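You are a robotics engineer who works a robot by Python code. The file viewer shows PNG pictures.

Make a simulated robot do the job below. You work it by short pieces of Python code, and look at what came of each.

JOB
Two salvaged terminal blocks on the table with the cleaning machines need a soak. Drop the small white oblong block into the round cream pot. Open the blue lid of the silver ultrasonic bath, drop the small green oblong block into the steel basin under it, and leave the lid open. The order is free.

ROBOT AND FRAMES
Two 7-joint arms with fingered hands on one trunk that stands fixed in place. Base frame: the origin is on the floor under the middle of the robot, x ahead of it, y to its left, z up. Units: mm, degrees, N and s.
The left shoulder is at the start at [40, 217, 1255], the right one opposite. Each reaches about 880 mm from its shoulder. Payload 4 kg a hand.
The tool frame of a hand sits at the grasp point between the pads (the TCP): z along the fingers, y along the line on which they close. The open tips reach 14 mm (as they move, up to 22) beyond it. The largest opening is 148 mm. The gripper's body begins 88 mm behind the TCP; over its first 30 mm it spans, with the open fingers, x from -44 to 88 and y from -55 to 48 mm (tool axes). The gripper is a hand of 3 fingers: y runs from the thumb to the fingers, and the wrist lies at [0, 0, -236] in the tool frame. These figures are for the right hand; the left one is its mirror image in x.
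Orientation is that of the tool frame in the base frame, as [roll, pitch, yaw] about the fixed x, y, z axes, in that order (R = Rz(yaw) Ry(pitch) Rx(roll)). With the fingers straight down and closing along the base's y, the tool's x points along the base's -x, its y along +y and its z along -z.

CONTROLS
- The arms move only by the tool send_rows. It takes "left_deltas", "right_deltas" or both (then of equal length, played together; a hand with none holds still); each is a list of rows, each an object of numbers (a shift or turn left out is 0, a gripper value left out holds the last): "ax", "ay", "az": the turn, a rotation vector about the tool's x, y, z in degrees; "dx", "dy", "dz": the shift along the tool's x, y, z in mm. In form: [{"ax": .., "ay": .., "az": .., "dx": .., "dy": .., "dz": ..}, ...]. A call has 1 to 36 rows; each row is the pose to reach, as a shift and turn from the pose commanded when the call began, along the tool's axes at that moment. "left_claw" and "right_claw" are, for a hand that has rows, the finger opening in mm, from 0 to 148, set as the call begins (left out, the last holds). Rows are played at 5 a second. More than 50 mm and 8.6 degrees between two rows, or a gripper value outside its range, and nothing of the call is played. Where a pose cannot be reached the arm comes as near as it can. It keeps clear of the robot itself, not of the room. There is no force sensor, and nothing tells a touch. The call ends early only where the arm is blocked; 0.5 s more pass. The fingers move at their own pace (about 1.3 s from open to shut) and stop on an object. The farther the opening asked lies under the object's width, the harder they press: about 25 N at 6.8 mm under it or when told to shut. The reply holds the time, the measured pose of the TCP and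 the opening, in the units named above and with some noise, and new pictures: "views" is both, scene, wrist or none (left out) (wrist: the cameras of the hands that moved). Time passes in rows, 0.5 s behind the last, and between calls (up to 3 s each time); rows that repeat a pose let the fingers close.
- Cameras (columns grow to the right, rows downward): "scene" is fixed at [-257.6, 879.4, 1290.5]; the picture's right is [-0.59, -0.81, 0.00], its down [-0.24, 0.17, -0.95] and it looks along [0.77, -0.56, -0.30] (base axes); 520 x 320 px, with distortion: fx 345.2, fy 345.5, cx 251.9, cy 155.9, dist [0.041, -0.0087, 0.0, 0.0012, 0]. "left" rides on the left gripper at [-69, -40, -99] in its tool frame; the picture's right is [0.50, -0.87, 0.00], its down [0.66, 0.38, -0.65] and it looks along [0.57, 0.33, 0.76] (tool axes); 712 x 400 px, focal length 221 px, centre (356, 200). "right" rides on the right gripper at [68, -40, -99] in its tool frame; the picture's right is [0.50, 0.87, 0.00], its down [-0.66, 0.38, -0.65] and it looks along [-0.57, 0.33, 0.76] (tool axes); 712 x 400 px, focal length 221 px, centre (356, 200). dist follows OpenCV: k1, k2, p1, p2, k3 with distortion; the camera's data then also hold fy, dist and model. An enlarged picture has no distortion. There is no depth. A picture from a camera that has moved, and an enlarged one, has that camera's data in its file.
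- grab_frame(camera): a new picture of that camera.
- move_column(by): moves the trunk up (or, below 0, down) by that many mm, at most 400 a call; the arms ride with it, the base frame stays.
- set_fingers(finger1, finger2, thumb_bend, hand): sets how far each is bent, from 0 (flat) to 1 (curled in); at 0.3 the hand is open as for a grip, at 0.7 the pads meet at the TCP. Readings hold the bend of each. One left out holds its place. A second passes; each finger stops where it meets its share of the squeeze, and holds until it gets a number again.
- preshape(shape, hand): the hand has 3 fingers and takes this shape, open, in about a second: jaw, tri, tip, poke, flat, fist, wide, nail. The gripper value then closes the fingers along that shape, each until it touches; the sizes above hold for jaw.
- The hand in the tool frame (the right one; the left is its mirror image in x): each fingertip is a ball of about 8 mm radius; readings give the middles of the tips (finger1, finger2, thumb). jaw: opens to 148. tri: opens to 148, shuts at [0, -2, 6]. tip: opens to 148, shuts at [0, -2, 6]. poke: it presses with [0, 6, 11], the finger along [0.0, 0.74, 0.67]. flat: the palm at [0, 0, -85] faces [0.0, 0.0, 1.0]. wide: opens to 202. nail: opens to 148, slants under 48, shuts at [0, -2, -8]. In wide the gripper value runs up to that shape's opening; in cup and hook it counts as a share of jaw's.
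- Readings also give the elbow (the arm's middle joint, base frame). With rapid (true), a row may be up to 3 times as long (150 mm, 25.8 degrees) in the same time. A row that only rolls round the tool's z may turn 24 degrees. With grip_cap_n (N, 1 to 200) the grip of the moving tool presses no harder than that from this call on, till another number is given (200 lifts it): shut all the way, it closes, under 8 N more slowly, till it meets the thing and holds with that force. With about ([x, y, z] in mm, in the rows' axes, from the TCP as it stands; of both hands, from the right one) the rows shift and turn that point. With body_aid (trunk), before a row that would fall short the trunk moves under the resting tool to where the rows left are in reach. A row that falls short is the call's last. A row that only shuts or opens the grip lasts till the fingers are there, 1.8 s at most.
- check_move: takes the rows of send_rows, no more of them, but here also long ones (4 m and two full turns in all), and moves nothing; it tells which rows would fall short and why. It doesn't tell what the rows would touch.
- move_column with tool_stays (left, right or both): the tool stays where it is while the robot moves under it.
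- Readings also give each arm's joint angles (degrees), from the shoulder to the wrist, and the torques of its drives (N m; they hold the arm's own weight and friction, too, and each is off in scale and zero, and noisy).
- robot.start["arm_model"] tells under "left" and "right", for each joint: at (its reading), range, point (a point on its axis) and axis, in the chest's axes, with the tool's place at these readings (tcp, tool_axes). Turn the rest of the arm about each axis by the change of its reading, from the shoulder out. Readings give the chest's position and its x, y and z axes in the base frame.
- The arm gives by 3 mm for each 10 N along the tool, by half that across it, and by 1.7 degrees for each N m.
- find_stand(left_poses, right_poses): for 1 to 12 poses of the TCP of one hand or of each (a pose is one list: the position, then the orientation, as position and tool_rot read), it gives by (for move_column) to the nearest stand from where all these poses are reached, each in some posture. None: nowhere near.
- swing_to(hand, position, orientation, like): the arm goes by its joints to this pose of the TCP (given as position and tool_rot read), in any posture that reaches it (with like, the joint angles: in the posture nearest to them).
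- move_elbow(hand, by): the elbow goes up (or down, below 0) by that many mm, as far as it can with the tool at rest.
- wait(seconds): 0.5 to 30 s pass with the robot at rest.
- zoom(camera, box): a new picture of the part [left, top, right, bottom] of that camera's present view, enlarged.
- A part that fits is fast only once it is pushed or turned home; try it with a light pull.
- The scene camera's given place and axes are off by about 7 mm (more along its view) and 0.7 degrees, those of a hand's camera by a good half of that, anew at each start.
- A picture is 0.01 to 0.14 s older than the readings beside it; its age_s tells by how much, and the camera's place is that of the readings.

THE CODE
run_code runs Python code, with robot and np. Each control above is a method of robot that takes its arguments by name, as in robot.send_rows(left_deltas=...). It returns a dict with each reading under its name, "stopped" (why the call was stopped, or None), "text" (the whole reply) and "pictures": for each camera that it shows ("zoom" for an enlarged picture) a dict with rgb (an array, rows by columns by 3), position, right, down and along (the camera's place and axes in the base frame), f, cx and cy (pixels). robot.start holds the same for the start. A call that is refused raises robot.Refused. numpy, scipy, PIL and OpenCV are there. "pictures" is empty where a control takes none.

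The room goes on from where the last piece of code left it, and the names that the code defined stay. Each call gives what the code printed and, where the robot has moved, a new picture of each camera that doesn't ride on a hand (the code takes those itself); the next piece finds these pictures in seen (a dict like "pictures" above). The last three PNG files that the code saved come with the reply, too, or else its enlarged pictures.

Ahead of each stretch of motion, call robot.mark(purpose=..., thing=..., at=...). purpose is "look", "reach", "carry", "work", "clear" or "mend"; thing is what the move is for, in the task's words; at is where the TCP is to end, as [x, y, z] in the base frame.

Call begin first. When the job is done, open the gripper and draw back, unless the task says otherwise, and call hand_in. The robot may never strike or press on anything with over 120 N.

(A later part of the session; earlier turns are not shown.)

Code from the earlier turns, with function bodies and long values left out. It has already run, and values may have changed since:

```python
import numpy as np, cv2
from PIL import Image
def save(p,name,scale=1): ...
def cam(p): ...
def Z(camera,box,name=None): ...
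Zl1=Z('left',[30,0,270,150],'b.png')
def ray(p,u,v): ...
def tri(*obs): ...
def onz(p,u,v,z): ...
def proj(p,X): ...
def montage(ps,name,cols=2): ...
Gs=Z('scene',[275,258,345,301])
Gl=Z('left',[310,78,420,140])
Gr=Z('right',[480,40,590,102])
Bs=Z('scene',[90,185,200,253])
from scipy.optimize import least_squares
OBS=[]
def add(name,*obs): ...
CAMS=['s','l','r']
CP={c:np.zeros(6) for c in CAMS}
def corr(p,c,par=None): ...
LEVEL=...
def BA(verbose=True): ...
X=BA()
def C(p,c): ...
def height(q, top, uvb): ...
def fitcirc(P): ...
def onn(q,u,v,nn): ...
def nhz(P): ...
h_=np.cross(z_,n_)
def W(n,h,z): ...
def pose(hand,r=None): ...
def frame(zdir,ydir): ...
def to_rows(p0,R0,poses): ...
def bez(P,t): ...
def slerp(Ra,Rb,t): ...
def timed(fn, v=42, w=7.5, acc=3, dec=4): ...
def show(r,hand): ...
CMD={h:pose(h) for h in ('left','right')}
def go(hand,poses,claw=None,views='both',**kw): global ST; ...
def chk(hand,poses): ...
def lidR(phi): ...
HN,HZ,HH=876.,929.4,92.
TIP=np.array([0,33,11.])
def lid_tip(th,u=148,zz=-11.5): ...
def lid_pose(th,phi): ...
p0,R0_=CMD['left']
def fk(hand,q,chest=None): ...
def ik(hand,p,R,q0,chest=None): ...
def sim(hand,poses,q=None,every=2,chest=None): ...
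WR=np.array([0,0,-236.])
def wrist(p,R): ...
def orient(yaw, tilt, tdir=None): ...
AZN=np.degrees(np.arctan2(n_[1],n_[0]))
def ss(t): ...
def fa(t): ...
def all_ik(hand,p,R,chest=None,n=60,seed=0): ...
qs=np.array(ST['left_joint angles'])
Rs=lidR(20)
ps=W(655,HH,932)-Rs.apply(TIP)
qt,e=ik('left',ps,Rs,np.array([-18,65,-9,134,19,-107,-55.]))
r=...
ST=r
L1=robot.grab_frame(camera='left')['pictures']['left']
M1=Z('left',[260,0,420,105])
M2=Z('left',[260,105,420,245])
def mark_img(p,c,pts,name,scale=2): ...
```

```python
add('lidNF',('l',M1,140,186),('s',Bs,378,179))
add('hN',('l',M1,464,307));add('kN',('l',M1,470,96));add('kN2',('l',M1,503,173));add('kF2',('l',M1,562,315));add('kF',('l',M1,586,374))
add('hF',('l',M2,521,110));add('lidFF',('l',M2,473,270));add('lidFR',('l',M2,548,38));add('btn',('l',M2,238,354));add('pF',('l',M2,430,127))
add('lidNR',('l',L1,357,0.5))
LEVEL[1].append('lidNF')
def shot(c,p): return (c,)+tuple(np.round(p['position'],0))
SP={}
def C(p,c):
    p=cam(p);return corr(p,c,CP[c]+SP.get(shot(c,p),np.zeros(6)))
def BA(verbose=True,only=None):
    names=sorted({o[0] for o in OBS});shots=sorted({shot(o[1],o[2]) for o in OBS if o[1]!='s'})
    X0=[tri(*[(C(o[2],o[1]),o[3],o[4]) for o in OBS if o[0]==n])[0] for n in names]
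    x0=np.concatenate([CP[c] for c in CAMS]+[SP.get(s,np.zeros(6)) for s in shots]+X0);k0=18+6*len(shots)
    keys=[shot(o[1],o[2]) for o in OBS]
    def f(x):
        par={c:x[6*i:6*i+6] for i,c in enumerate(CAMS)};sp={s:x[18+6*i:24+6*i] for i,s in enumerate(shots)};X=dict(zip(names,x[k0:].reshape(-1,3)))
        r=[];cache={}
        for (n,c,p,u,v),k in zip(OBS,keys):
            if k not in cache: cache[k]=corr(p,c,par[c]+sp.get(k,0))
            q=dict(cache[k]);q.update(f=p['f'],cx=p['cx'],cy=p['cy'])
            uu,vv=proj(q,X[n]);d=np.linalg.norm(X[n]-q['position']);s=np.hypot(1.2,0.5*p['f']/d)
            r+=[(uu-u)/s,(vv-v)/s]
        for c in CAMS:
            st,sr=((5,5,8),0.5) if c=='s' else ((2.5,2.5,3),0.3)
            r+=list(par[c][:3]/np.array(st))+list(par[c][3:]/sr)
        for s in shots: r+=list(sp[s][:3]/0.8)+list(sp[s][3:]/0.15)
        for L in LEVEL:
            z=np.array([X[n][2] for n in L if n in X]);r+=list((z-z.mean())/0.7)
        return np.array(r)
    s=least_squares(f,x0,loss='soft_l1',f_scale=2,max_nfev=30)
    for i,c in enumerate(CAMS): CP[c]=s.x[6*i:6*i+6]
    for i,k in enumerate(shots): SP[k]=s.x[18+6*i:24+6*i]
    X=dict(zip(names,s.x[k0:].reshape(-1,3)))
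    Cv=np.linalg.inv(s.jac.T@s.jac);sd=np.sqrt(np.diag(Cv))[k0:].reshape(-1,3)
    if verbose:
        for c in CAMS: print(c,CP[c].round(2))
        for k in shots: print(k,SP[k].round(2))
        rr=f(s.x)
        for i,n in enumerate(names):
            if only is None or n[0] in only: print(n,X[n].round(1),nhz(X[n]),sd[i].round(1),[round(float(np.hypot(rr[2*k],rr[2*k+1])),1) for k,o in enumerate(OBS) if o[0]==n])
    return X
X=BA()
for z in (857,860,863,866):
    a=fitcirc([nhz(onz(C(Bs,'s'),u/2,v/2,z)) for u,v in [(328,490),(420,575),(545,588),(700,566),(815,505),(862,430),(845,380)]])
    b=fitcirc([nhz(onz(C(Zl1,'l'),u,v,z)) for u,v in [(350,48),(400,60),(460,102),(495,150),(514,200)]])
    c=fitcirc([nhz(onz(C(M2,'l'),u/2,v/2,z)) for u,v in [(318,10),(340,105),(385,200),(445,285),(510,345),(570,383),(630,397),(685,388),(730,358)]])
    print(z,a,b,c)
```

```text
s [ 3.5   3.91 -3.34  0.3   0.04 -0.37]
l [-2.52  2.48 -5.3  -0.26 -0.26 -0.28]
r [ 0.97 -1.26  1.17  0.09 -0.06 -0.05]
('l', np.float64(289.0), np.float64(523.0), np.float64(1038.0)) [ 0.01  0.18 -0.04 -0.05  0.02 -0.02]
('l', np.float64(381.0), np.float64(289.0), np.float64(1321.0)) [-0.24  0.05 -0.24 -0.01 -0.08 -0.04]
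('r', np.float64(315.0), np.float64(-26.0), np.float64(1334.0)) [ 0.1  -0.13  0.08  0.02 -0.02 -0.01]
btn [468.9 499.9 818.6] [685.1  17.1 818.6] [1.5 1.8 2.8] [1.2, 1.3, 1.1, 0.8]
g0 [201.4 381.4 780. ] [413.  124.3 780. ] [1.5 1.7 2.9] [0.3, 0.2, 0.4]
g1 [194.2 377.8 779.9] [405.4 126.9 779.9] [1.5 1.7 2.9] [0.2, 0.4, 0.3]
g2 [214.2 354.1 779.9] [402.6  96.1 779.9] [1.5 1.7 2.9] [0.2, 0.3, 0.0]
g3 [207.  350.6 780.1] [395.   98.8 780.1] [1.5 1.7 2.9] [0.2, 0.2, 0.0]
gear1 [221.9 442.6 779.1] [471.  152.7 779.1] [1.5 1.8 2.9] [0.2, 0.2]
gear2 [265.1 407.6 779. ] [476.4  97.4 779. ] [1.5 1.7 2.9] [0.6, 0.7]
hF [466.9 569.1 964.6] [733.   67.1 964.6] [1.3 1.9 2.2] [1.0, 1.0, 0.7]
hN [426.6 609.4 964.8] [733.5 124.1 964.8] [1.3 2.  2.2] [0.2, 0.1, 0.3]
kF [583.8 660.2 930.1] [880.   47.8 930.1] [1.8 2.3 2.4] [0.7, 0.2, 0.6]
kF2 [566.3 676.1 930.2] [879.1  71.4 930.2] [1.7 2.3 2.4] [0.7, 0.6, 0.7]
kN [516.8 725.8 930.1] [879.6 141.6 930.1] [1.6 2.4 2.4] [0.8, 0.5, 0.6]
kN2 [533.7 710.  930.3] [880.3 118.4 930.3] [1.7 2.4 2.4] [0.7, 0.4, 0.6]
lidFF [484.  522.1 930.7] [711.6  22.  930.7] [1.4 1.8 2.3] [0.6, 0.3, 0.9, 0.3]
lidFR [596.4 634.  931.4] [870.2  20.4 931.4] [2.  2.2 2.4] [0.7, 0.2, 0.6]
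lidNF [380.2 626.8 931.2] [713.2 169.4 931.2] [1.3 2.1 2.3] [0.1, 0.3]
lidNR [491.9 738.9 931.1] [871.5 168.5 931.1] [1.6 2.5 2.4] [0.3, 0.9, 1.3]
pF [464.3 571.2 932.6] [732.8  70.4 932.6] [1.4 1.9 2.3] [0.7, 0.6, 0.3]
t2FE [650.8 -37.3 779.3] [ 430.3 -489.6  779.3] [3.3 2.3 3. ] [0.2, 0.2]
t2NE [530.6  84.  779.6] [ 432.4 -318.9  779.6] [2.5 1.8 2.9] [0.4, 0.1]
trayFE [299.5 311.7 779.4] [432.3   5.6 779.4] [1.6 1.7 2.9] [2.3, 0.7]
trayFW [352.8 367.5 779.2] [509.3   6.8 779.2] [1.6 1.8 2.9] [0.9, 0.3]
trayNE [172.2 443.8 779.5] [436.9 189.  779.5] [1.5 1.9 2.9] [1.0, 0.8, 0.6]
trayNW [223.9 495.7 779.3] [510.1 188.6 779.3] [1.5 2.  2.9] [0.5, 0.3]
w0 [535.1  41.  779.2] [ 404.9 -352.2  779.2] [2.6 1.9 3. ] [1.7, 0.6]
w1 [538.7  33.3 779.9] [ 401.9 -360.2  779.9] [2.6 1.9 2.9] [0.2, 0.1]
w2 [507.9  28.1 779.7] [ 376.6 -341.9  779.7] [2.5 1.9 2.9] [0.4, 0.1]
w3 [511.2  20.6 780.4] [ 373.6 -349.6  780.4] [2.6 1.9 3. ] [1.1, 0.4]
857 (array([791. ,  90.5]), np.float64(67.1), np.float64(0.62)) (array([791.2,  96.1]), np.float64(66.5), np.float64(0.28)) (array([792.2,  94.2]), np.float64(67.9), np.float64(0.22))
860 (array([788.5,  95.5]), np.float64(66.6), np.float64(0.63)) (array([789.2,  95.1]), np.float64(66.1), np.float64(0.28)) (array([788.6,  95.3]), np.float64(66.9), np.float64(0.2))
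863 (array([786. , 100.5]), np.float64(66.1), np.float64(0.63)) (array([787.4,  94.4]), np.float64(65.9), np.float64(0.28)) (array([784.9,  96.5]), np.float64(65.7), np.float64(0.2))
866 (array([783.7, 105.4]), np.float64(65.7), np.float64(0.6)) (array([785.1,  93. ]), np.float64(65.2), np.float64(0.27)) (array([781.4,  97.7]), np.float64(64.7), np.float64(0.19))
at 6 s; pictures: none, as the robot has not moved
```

```python
HN,HZ,HH=879.7,930.1,95.7
pa,Ra=CMD['left'];R1=lidR(20);p1=W(730,HH,907)-R1.apply(TIP)
path=timed(lambda t:(bez([pa,pa+W(15,3,-25),p1+W(-35,0,0),p1],t),slerp(Ra,R1,t)),v=20,acc=1,dec=2)
for p,R in path: print(nhz(p+R.apply(TIP)))
robot.mark(purpose='reach',thing='blue lid of the silver ultrasonic bath',at=[float(x) for x in p1])
r=go('left',path,claw=116)
def tips(r,hand):
    p,R=pose(hand,r);return [p+R.apply(t) for t in r[hand+'_fingertips']]
print([nhz(t) for t in tips(r,'left')])
save(r['pictures']['left'],'a.png',2);Z('scene',[90,160,250,260],'b.png');
```

```text
[660.4  92.9 924.5]
[675.1  94.4 913.5]
[692.9  95.3 908.6]
[711.4  95.6 907.2]
[723.8  95.7 907. ]
[730.   95.7 907. ]
t 8.0 stopped None pos [445.4, 586.4, 941.6] nhz [730.3  94.5 941.6] rot [-110.0, -0.2, -44.8] w 113.1
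 tips [[-56.7, 33.2, 6.3], [57.5, 32.4, 6.4], [0.5, -65.6, 5.5]] bend [0.39, 0.39, 0.4]
 q [-9.8, 65.5, -15.8, 116.3, 9.4, -87.3, -58.7] tq [4.93, 13.96, 6.13, 2.29, -0.66, -0.41, 0.05] elbow [42.8, 543.1, 1091.6] chest [3.9, 1.8, 1252.3]
 err [ 0.4 -1.3 -0.2] [-0.14 -0.14 -0.21]
[array([725. , 151.1, 908. ]), array([725. ,  36.9, 909.2]), array([ 757.9,   94.1, 1001.4])]
at 8 s; pictures: scene, a.png, b.png
```

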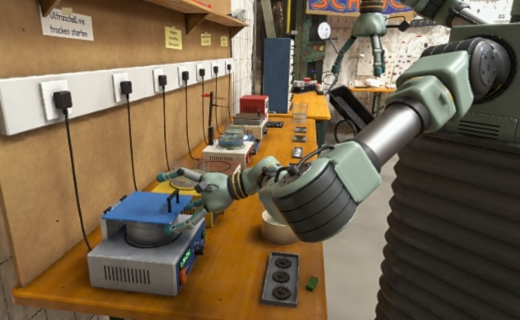

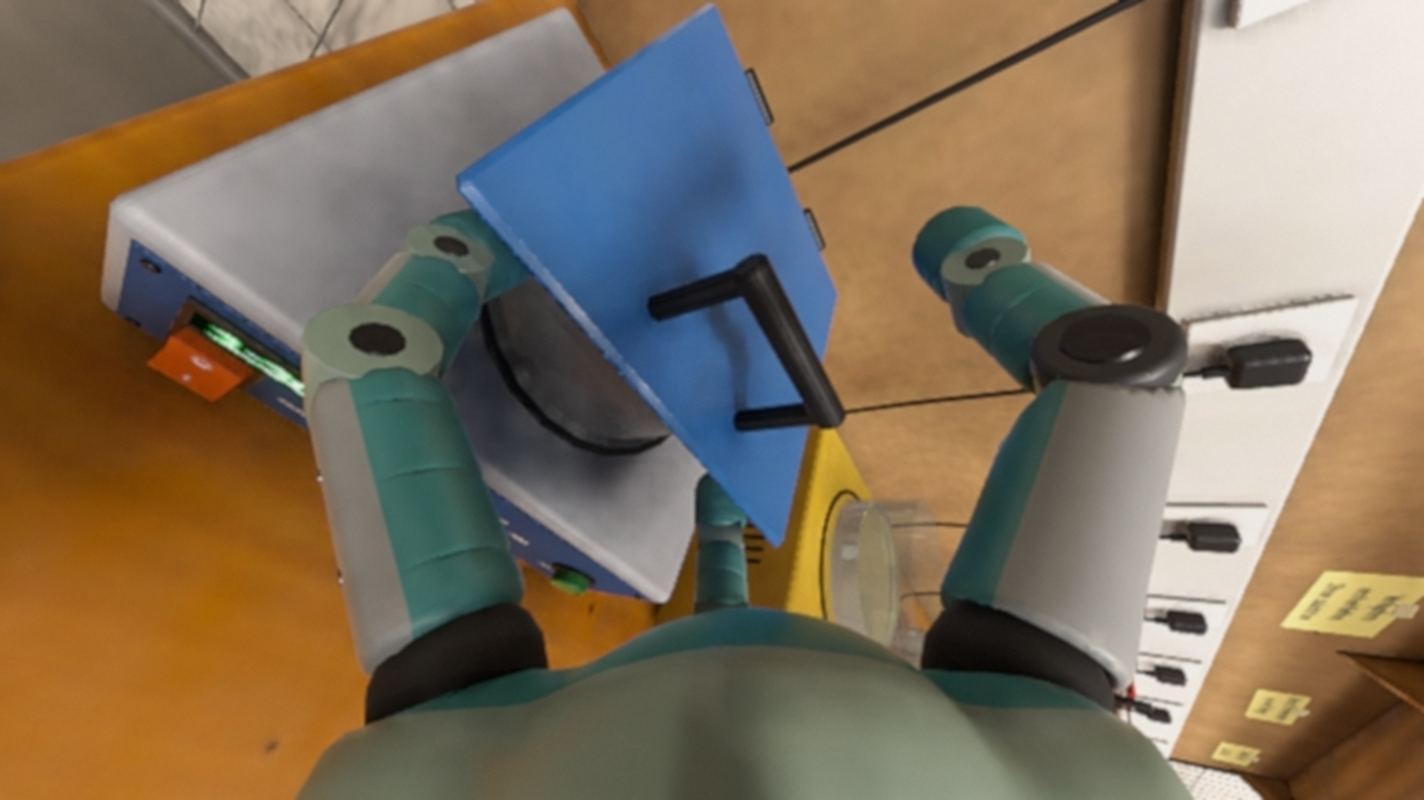

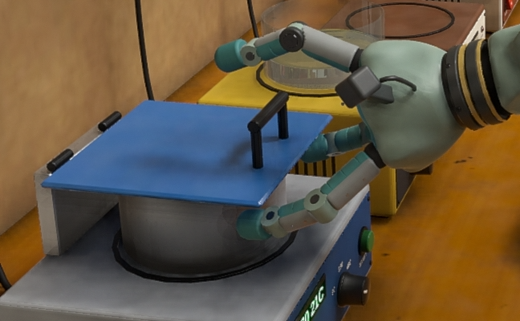

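```python
TIP=np.array([0,33,6.3])
pa,Ra=CMD['left'];t0=nhz(pa+Ra.apply(TIP));print(t0)
u0=np.hypot(HN-t0[0],t0[2]-HZ);u0=np.sqrt(u0**2-11.5**2);th0=np.degrees(np.arctan2(t0[2]-HZ,HN-t0[0])+np.arctan2(11.5,u0));print(u0,th0)
def lidp(th):
    R=lidR(20+8*np.clip((th-th0)/(90-th0),0,1.3));u=u0+(148-u0)*ss((th-th0)/22)
    return lid_tip(th,u)-R.apply(TIP),R
path=timed(lambda t:lidp(th0+(90-th0)*t),v=17,acc=3,dec=5)
chk('left',path)
robot.mark(purpose='work',thing='blue lid of the silver ultrasonic bath',at=[float(x) for x in path[-1][0]])
r=go('left',path)
print([nhz(t) for t in tips(r,'left')])
L2=r['pictures']['left'];save(L2,'a.png',2);S2=Z('scene',[40,110,240,260]);save(S2,'b.png',2)
```

```text
[725.6  95.7 908.6]
155.16703902569 -3.703972090373992
19 rows: every row is in reach
left fingertips at the last pose, as now bent (base frame): [[501.0, 725.0, 1078.0], [582.0, 645.0, 1078.0], [574.0, 718.0, 1166.0]]
t 12.3 stopped None pos [548.5, 693.2, 1110.2] nhz [ 878.7   96.1 1110.2] rot [-118.1, 0.0, -44.8] w 115.8
 tips [[-56.7, 33.2, 6.3], [56.3, 32.8, 5.8], [0.5, -65.6, 5.5]] bend [0.39, 0.39, 0.39]
 q [28.9, 71.2, -15.7, 94.8, 46.3, -81.2, -98.5] tq [9.71, 13.9, 6.77, 1.48, -0.44, -0.09, 0.04] elbow [125.9, 559.0, 1158.3] chest [5.0, 2.8, 1253.5]
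 err [0.1 0.7 0. ] [-0.07  0.07 -0.21]
[array([ 868.8,  152.8, 1077.9]), array([ 868.2,   39.8, 1078.5]), array([ 914.5,   95.5, 1165.5])]
at 12 s; pictures: scene, a.png, b.png
```

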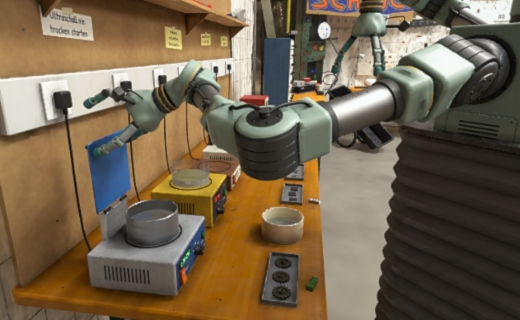

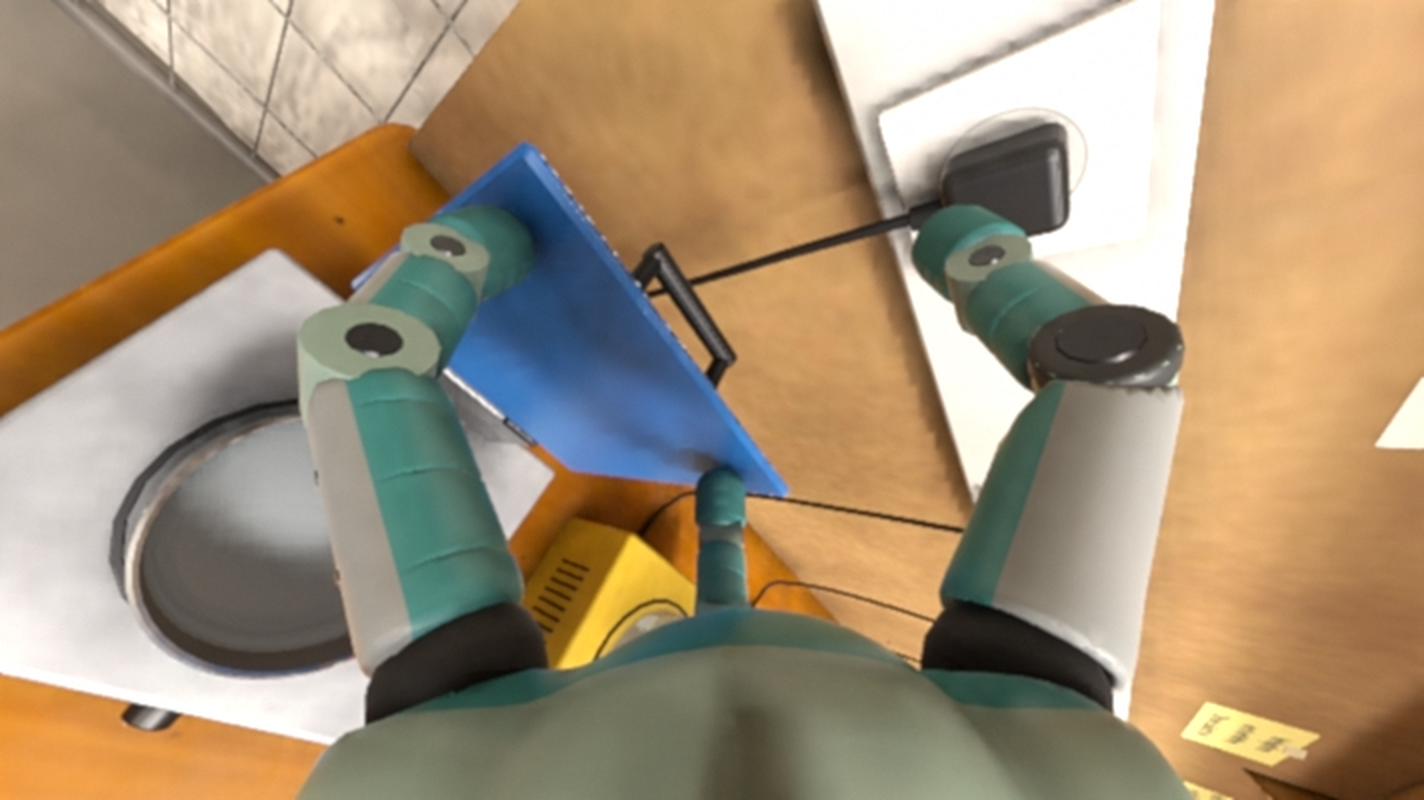

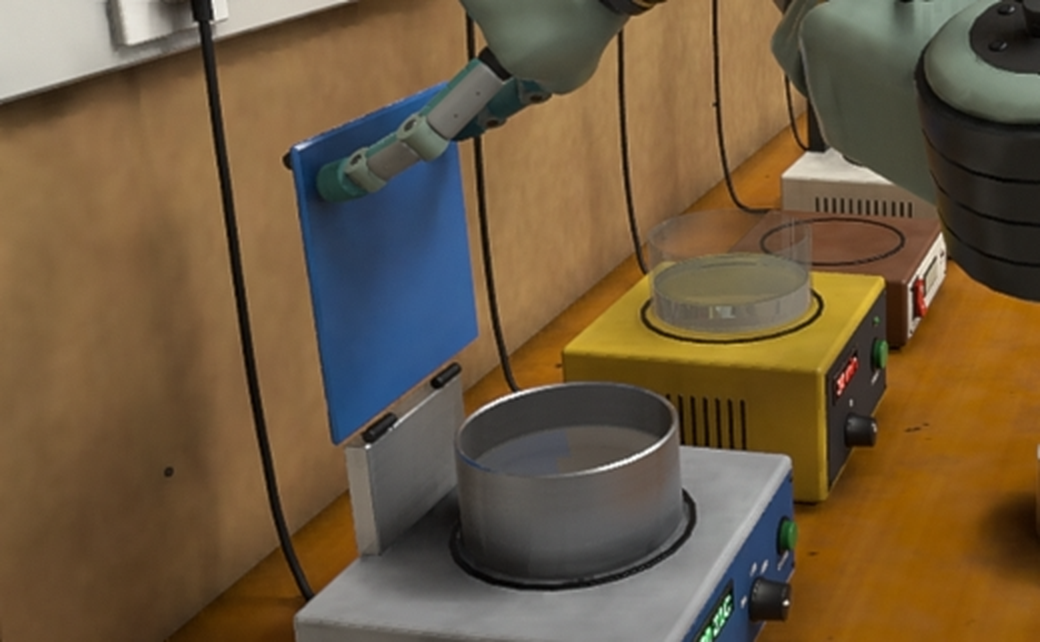

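```python
def lid_angle(q,u,v,hh):
    o,d=ray(q,u,v);P=o+d*(hh-o@h_)/(d@h_);a=nhz(P);return a,np.degrees(np.arctan2(a[2]-HZ,HN-a[0])).round(1),np.hypot(a[2]-HZ,HN-a[0]).round(1)
print(lid_angle(C(L2,'l'),527/2,146/2,169.4),lid_angle(C(L2,'l'),786/2,492/2,22),lid_angle(C(S2,'s'),294/2,150/2,169.4))
path=[lidp(t) for t in (91.5,94,96.5,98,98.5)]
robot.mark(purpose='work',thing='blue lid of the silver ultrasonic bath',at=[float(x) for x in path[-1][0]])
r=go('left',path)
print([nhz(t) for t in tips(r,'left')])
L3=r['pictures']['left'];save(L3,'a.png',2);S3=Z('scene',[40,110,240,260]);save(S3,'b.png',2)
```

```text
(array([ 911.6,  169.4, 1057.4]), np.float64(104.1), np.float64(131.2)) (array([ 879.1,   22. , 1096.5]), np.float64(89.8), np.float64(166.4)) (array([ 881.1,  169.4, 1096.8]), np.float64(90.5), np.float64(166.7))
t 13.7 stopped None pos [565.3, 709.3, 1112.1] nhz [ 902.    95.4 1112.1] rot [-118.5, 0.0, -44.8] w 116.2
 tips [[-56.7, 33.2, 6.3], [57.3, 33.0, 5.5], [0.5, -65.6, 5.5]] bend [0.39, 0.38, 0.39]
 q [34.7, 68.5, -17.6, 87.9, 46.0, -78.6, -105.1] tq [10.28, 13.47, 6.45, 1.45, -0.56, 0.15, 0.05] elbow [142.0, 553.5, 1152.0] chest [5.0, 2.8, 1253.5]
 err [1.2 0.8 2. ] [ 0.16 -0.16 -0.21]
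[array([ 891.9,  152.2, 1079.9]), array([ 890.9,   38.2, 1080.5]), array([ 938.1,   94.8, 1167.1])]
at 14 s; pictures: scene, a.png, b.png
```

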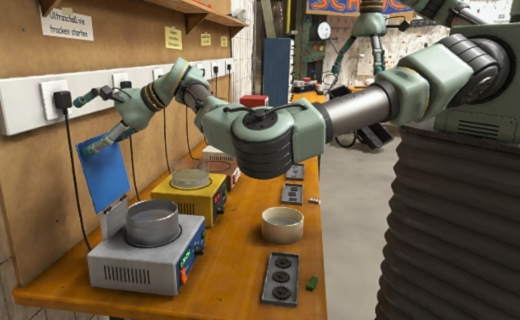

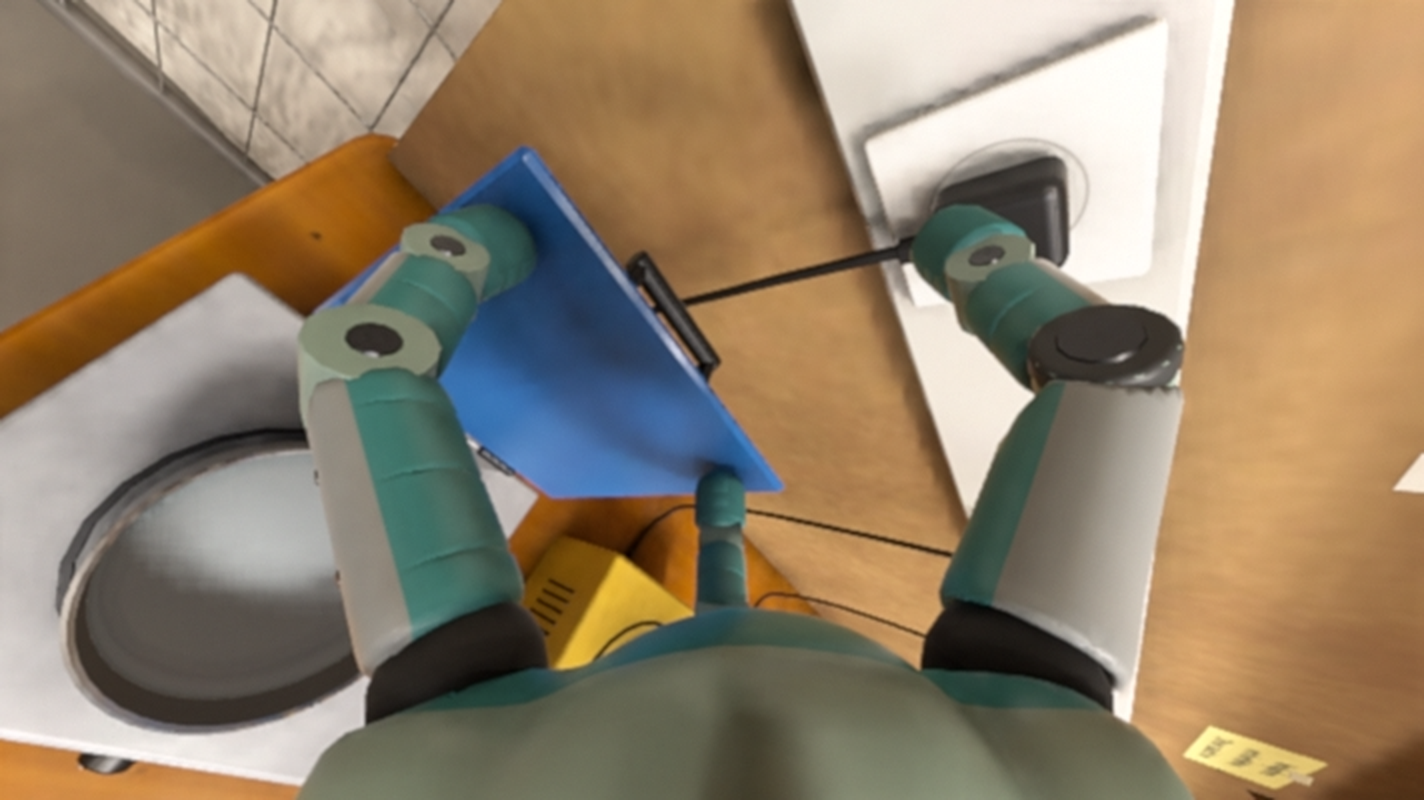

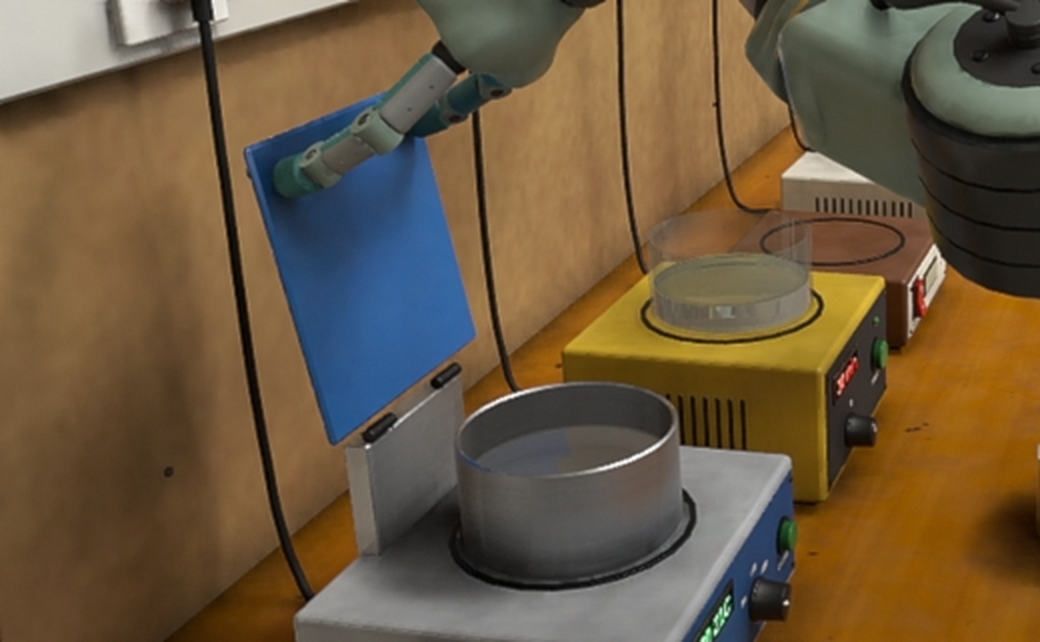

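```python
print(lid_angle(C(L3,'l'),781/2,488/2,22),lid_angle(C(S3,'s'),246/2,152/2,169.4))
for z in (915,918,921,924,927):
    a=fitcirc([nhz(onz(C(S3,'s'),u/2,v/2,z)) for u,v in [(456,442),(500,474),(570,475),(640,455),(677,418),(640,388),(570,383),(490,404)]])
    b=fitcirc([nhz(onz(C(L3,'l'),u/2,v/2,z)) for u,v in [(300,447),(200,468),(110,535),(68,620),(100,692),(200,728),(300,708)]])
    print(z,a,b)
for z in (890,895,900,905):
    print('liquid',z,[np.hypot(*(nhz(onz(C(S3,'s'),u/2,v/2,z))[:2]-[788.8,95.3])).round(1) for u,v in [(490,447),(540,430),(600,425),(655,435)]])
G=np.mean([X[k] for k in ('g0','g1','g2','g3')],0);ga=(X['g0']+X['g1']-X['g2']-X['g3']);GAZ=np.degrees(np.arctan2(ga[1],ga[0]));print(G,GAZ)
pa,Ra=CMD['left']
Rg=orient(GAZ,0);ph=np.r_[G[:2],832.]-Rg.apply([0,8,0])
wa=wrist(pa,Ra);wh=wrist(ph,Rg)
def fb(t):
    R=orient(AZN+(GAZ-AZN)*ss((t-0.15)/0.8),61.3*(1-ss((t-0.08)/0.9)))
    return bez([wa,wa+W(-120,0,10),wh+W(45,0,25),wh],t)-R.apply(WR),R
print(np.degrees((fb(0)[1].inv()*Ra).magnitude()))
TS=0.27
clear=timed(lambda t:fb(t*TS),v=36,acc=2,dec=1);reach=timed(lambda t:fb(TS+t*(1-TS)),v=42,acc=1,dec=4)
for p,R in clear+reach: print(nhz(p),'wrist',nhz(wrist(p,R)),round(np.linalg.norm(wrist(p,R)-[40,217,1255])))
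chk('left',clear+reach+[(ph-[0,0,52],Rg)]);q=sim('left',clear+reach,every=4)
```

```text
(array([ 904.5,   22. , 1095.3]), np.float64(98.5), np.float64(167.1)) (array([ 906.9,  169.4, 1094.5]), np.float64(99.4), np.float64(166.6))
915 (array([794.7,  82.6]), np.float64(60.7), np.float64(0.46)) (array([786.8,  93.2]), np.float64(60.8), np.float64(0.48))
918 (array([791.9,  88.4]), np.float64(60.2), np.float64(0.47)) (array([787.2,  94. ]), np.float64(60.1), np.float64(0.46))
921 (array([789.1,  94.2]), np.float64(59.7), np.float64(0.48)) (array([787.6,  94.8]), np.float64(59.4), np.float64(0.49))
924 (array([786.2, 100. ]), np.float64(59.2), np.float64(0.45)) (array([788.1,  95.6]), np.float64(58.9), np.float64(0.45))
927 (array([783.4, 105.9]), np.float64(58.7), np.float64(0.43)) (array([788.5,  96.4]), np.float64(58.2), np.float64(0.43))
liquid 890 [np.float64(68.6), np.float64(69.3), np.float64(66.9), np.float64(64.3)]
liquid 895 [np.float64(60.5), np.float64(58.8), np.float64(56.6), np.float64(57.7)]
liquid 900 [np.float64(53.4), np.float64(48.4), np.float64(46.5), np.float64(52.4)]
liquid 905 [np.float64(47.4), np.float64(38.3), np.float64(36.8), np.float64(48.8)]
[204.20017621 365.97561473 779.9726951 ] 115.1985278775127
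0.02568962108048317
[ 888.8   95.8 1110.7] wrist [ 681.8   95.8 1224.1] 501
[ 865.4   96.3 1108.9] wrist [ 658.6   96.3 1222.5] 478
[ 832.9   97.6 1095.7] wrist [ 630.    97.6 1216.2] 450
[ 803.3   99.1 1076.5] wrist [ 607.4   99.1 1208.2] 428
[ 789.1   99.9 1066.1] wrist [ 597.5   99.9 1204. ] 419
[ 773.2  100.8 1054. ] wrist [ 587.1  100.8 1199. ] 409
[ 741.9  102.5 1029.3] wrist [ 568.   102.5 1188.9] 392
[ 711.9  104.2 1005.9] wrist [ 551.3  104.2 1178.8] 377
[682.9 105.8 984. ] wrist [ 536.4  105.8 1169. ] 365
[654.4 107.3 963.5] wrist [ 522.7  107.3 1159.4] 354
[625.9 108.8 944.3] wrist [ 509.6  108.8 1149.7] 344
[597.3 110.3 926.4] wrist [ 497.1  110.3 1140. ] 335
[568.5 111.8 909.5] wrist [ 484.8  111.8 1130.1] 327
[539.1 113.2 893.6] wrist [ 472.4  113.2 1120. ] 320
[509.  114.7 878.6] wrist [ 459.8  114.7 1109.5] 313
[477.5 116.2 864.2] wrist [ 446.3  116.2 1098.1] 307
[450.1 117.5 852.2] wrist [ 433.8  117.5 1087.7] 302
[428.1 118.4 842.8] wrist [ 422.5  118.4 1078.7] 298
[413.7 118.9 836. ] wrist [ 413.1  118.9 1072. ] 294
[406.7 119.  832. ] wrist [ 406.7  119.  1068. ] 292
21 rows: every row is in reach
left fingertips at the last pose, as now bent (base frame): [[163.0, 319.0, 774.0], [266.0, 368.0, 774.0], [173.0, 433.0, 774.0]]
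0 [ 888.8   95.8 1110.7] [  33.   69.  -17.   90.   46.  -80. -103.] 0.0 elbow [ 140.  555. 1154.]
4 [ 789.1   99.9 1066.1] [ 11.  81. -13. 111.  55. -88. -74.] 0.0 elbow [  81.  578. 1201.]
8 [682.9 105.8 984. ] [  0.  92. -20. 124.  64. -83. -40.] 0.0 elbow [  69.  583. 1258.]
12 [568.5 111.8 909.5] [ -4.  92. -27. 132.  70. -80. -12.] 0.0 elbow [  67.  583. 1253.]
16 [450.1 117.5 852.2] [ -9.  87. -32. 137.  74. -79.  11.] 0.0 elbow [  60.  581. 1214.]
19 [406.7 119.  832. ] [-11.  83. -34. 139.  72. -81.  18.] 0.0 elbow [  53.  577. 1187.]
at 14 s; pictures: scene
```

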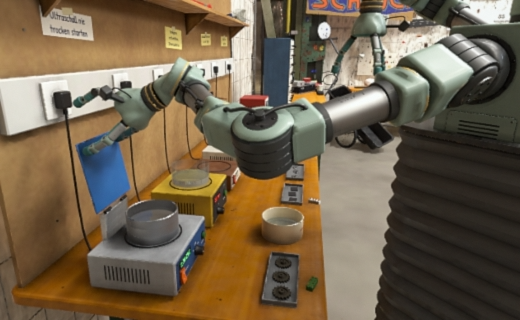

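```python
robot.mark(purpose='clear',thing='blue lid of the silver ultrasonic bath',at=[float(x) for x in clear[-1][0]])
r=go('left',clear)
S4=Z('scene',[40,110,240,260]);save(S4,'b.png',2)
```

```text
t 15.3 stopped None pos [483.3, 634.7, 1066.7] nhz [ 791.3  101.5 1066.7] rot [-125.8, -3.1, -42.2] w 116.2
 tips [[-56.7, 33.2, 6.3], [57.3, 33.0, 5.5], [0.5, -65.6, 5.5]] bend [0.39, 0.38, 0.39]
 q [9.5, 81.7, -10.6, 111.9, 55.7, -88.3, -74.6] tq [7.17, 16.29, 6.82, 0.67, -0.5, -0.33, -0.02] elbow [79.6, 577.6, 1199.5] chest [5.0, 3.0, 1252.7]
 err [0.4 2.7 0.6] [ 0.24  0.24 -0.08]
at 15 s; pictures: scene, b.png
```

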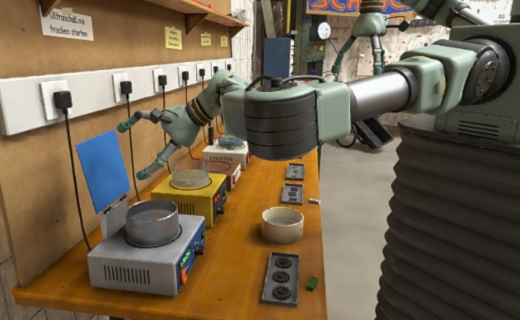

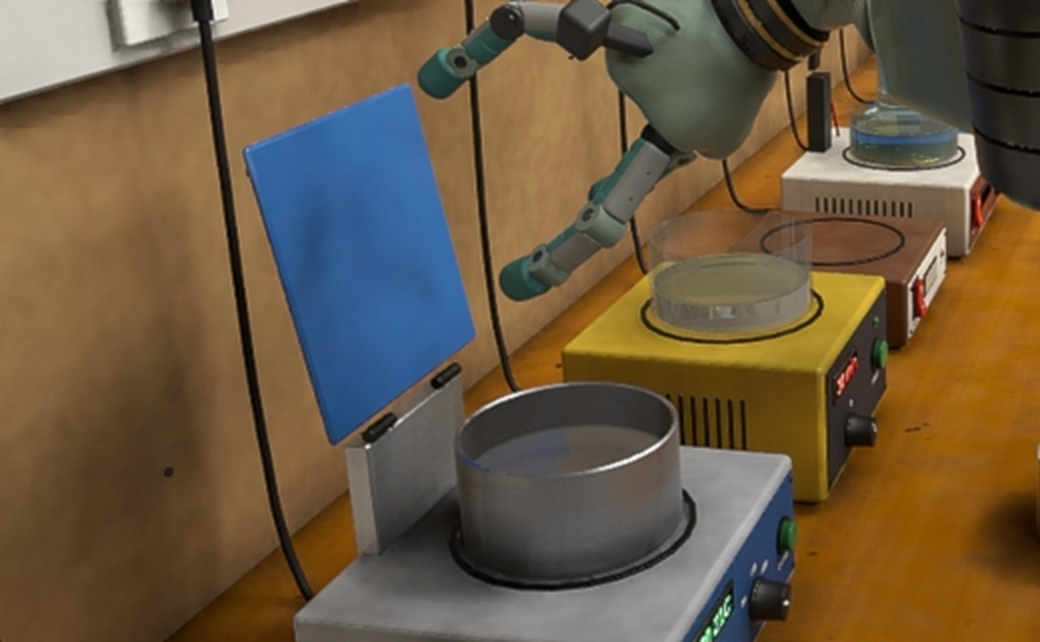

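```python
robot.mark(purpose='reach',thing='small green oblong block',at=[float(ph[0]),float(ph[1]),781.])
r=go('left',reach,claw=36)
print([nhz(t) for t in tips(r,'left')])
L5=r['pictures']['left'];save(L5,'a.png',2)
u,v=proj(C(L5,'l'),G);print(u,v)
N1=Z('left',[int(u-80),int(v-45),int(u+80),int(v+45)]);mark_img(N1,'l',X,'b.png')
S5=Z('scene',[255,225,375,310]);mark_img(S5,'s',{'t%d'%i:t for i,t in enumerate(tips(r,'left'))},'c.png')
```

```text
t 18.7 stopped None pos [202.3, 372.7, 832.6] nhz [407.4 117.6 832.6] rot [-180.0, 0.0, 25.2] w 37.1
 tips [[-21.7, 12.7, 6.1], [21.9, 13.3, 6.3], [-1.0, -26.0, 5.5]] bend [0.6, 0.61, 0.6]
 q [-14.3, 82.6, -30.5, 140.3, 72.0, -82.1, 18.1] tq [2.72, 12.21, 3.44, 2.74, 0.27, -0.05, 0.08] elbow [48.4, 577.1, 1187.1] chest [3.9, 2.2, 1252.4]
 err [ 1.5 -0.5  0.6] [0. 0. 0.]
[array([382.7, 113.2, 826.5]), array([423.4,  97.6, 826.3]), array([415.5, 142.4, 827.1])]
353.1352214759961 148.963482856605
at 19 s; pictures: scene, a.png, b.png, c.png
```

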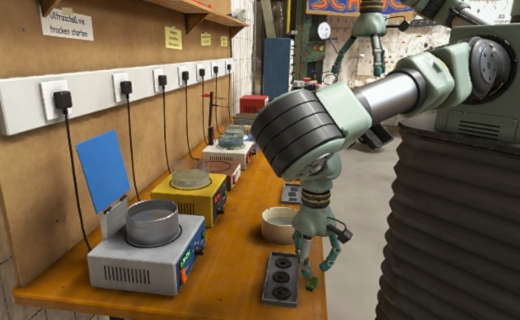

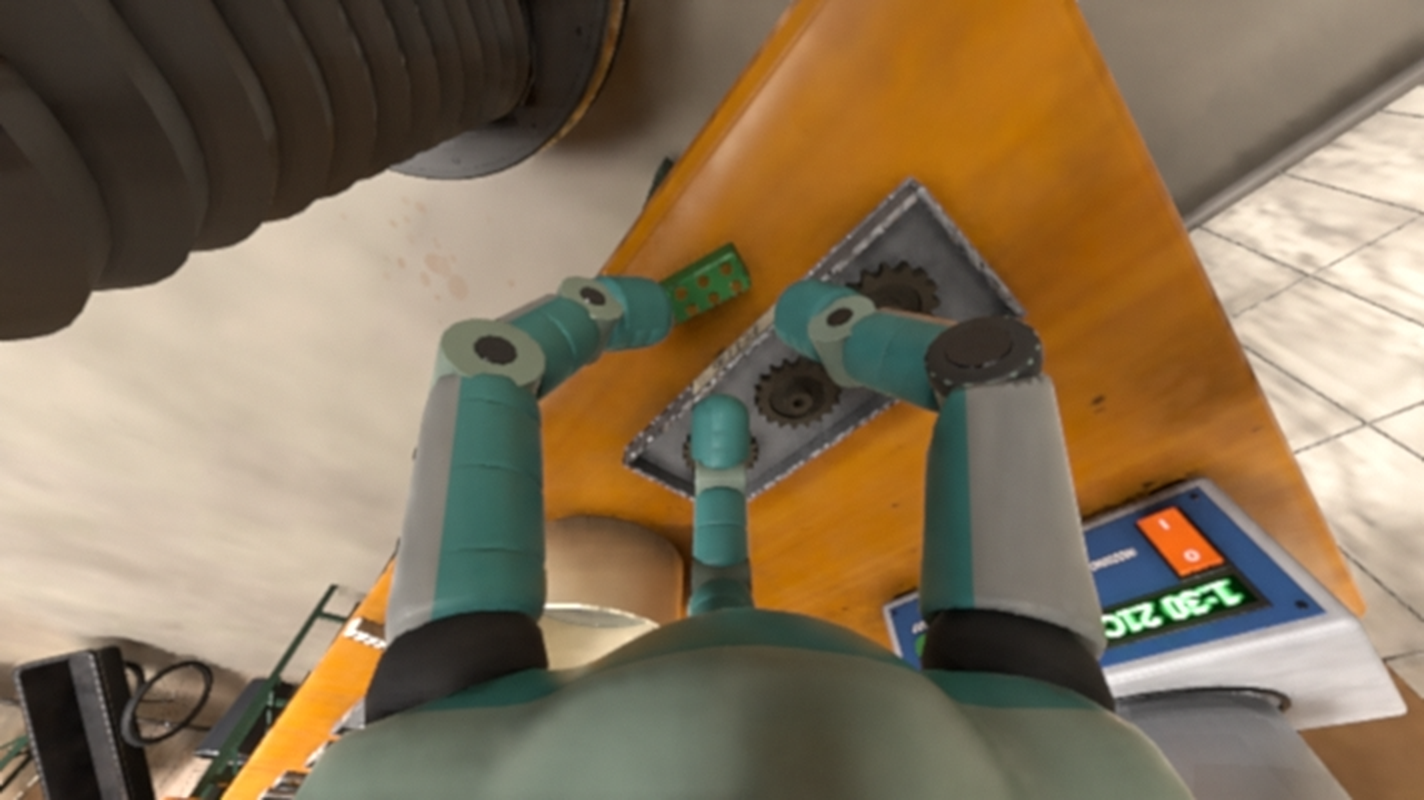

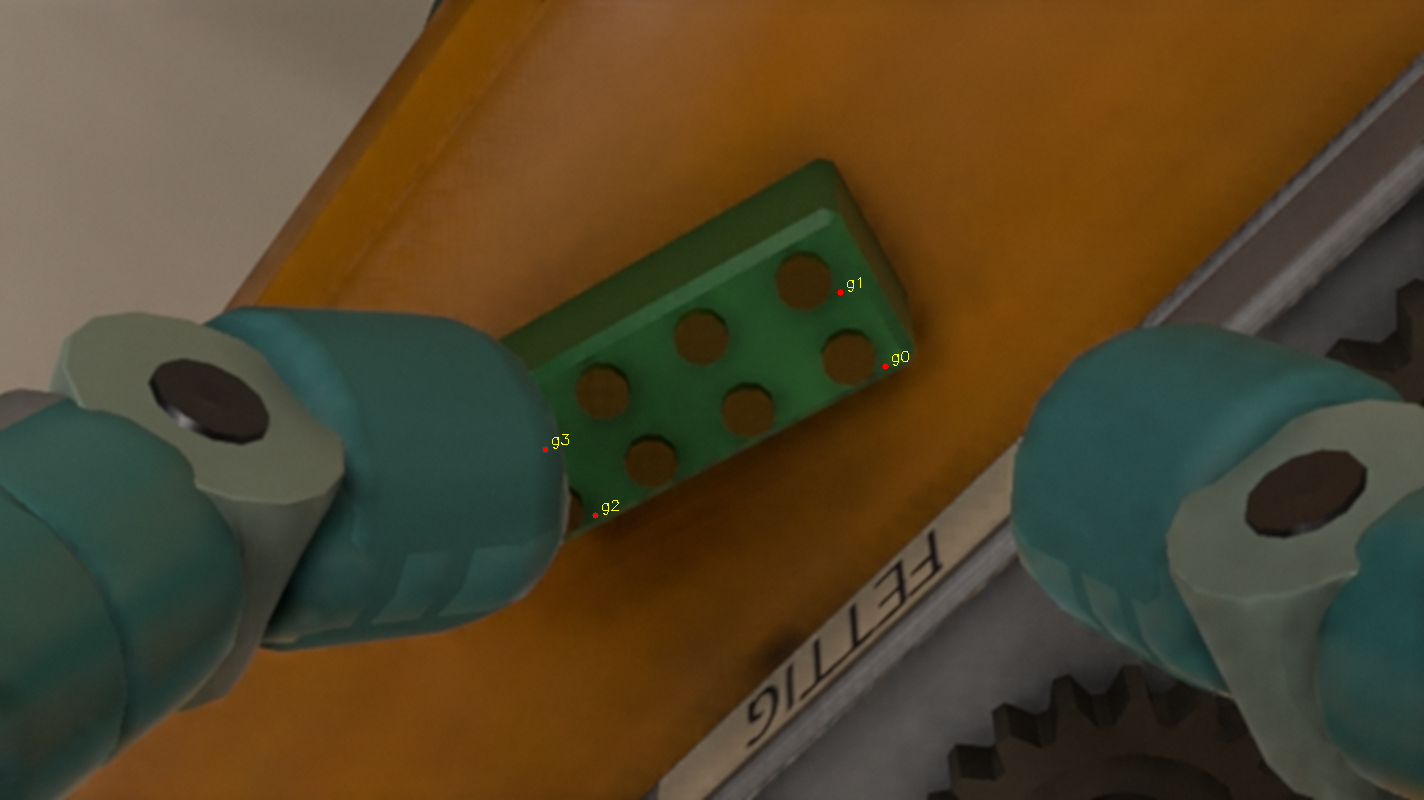

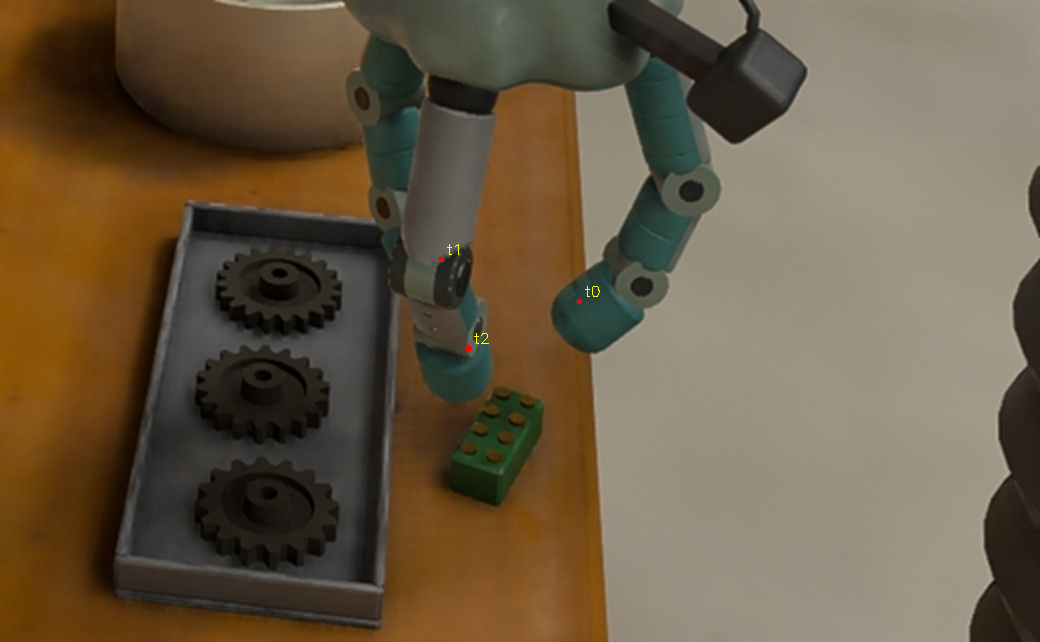

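```python
add('g0',('l',N1,424.5,178.5));add('g1',('l',N1,402,140.5))
add('g4',('l',N1,325.5,230.5),('s',Gs,269,160),('l',Gl,372,203),('r',Gr,343,212))
add('g5',('l',N1,301,195.5),('s',Gs,294,167),('l',Gl,390,216),('r',Gr,357,185))
LEVEL[0]+=['g4','g5']
add('q0',('l',N1,105,200),('s',S5,320.5,143.5));add('q1',('l',L5,247,174.5),('s',S5,345.5,95))
add('q2',('l',N1,652.5,246.5),('s',S5,239,164));add('q3',('l',L5,489,174),('s',S5,230.5,136.5))
N2=Z('left',[300,80,530,260]);mark_img(N2,'l',X,'a.png')
X=BA(only='gtqk')
tp={'t%d'%i:t for i,t in enumerate(tips(r,'left'))}
mark_img(N1,'l',{**X,**tp},'b.png');mark_img(S5,'s',{**X,**tp},'c.png')
```

```text
s [ 5.21  2.55 -2.85  0.31  0.03 -0.37]
l [-1.25  3.84 -6.3  -0.23 -0.24 -0.24]
r [ 0.24 -1.26 -0.29  0.09 -0.06 -0.06]
('l', np.float64(122.0), np.float64(379.0), np.float64(932.0)) [ 0.23  0.16  0.   -0.    0.02  0.02]
('l', np.float64(289.0), np.float64(523.0), np.float64(1038.0)) [-0.16  0.22 -0.1  -0.07 -0.01 -0.04]
('l', np.float64(381.0), np.float64(289.0), np.float64(1321.0)) [-0.2  -0.07 -0.21  0.01 -0.08 -0.03]
('r', np.float64(315.0), np.float64(-26.0), np.float64(1334.0)) [ 0.02 -0.13 -0.02  0.02 -0.01 -0.02]
g0 [200.9 379.8 781.5] [411.5 123.6 781.5] [1.1 0.9 1.9] [0.3, 0.3, 0.4, 0.1]
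g1 [193.7 376.3 781.5] [403.9 126.3 781.5] [1.1 0.9 1.9] [0.2, 0.5, 0.5, 0.3]
g2 [213.7 352.6 781.5] [401.1  95.4 781.5] [1.1 1.  1.9] [0.2, 0.2, 0.1]
g3 [206.5 349.1 781.7] [393.5  98.  781.7] [1.1 1.  1.9] [0.3, 0.3, 0.1]
g4 [209.4 361.7 781.6] [404.6 104.8 781.6] [1.1 0.9 1.9] [0.3, 0.3, 0.4, 0.4]
g5 [202.2 358.1 781.7] [396.9 107.4 781.7] [1.1 0.9 1.9] [0.2, 0.0, 0.2, 0.3]
gear1 [221.4 441.  780.7] [469.5 152.  780.7] [1.2 1.  1.9] [0.2, 0.2]
gear2 [264.6 406.1 780.6] [474.9  96.7 780.6] [1.2 1.  1.9] [0.6, 0.6]
kF [583.1 658.6 931.6] [878.3  47.2 931.6] [1.6 1.6 1.6] [0.7, 0.2, 0.6]
kF2 [565.6 674.4 931.7] [877.4  70.7 931.7] [1.5 1.6 1.6] [0.7, 0.6, 0.7]
kN [516.1 724.  931.5] [877.9 140.8 931.5] [1.5 1.7 1.6] [0.8, 0.5, 0.6]
kN2 [533.  708.3 931.8] [878.6 117.7 931.8] [1.5 1.7 1.6] [0.7, 0.4, 0.6]
q0 [171.4 343.3 839.2] [364.8 119.  839.2] [1.6 1.4 2.6] [0.1, 0.1]
q1 [164.4 333.2 871.4] [352.7 116.8 871.4] [2.5 2.8 3.5] [0.0, 0.0]
q2 [178.3 403.3 845.8] [412.4 156.2 845.8] [1.3 1.  1.9] [0.1, 0.2]
q3 [169.2 420.5 874.6] [418.2 174.7 874.6] [1.3 1.1 1.7] [0.4, 0.5]
t2FE [650.1 -38.5 781. ] [ 429. -490.  781.] [2.9 1.9 2. ] [0.2, 0.2]
t2NE [530.   82.7 781.2] [ 431.  -319.3  781.2] [2.1 1.4 2. ] [0.4, 0.1]
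trayFE [299.  310.2 781. ] [430.8   4.9 781. ] [1.2 1.1 2. ] [2.3, 0.7]
trayFW [352.2 365.9 780.8] [507.8   6.1 780.8] [1.3 1.1 2. ] [0.9, 0.2]
trayNE [171.7 442.2 781. ] [435.4 188.2 781. ] [1.2 1.1 2. ] [1.0, 0.8, 0.7]
trayNW [223.4 494.  780.9] [508.6 187.8 780.9] [1.3 1.2 2. ] [0.5, 0.3]
at 19 s; pictures: a.png, b.png, c.png
```

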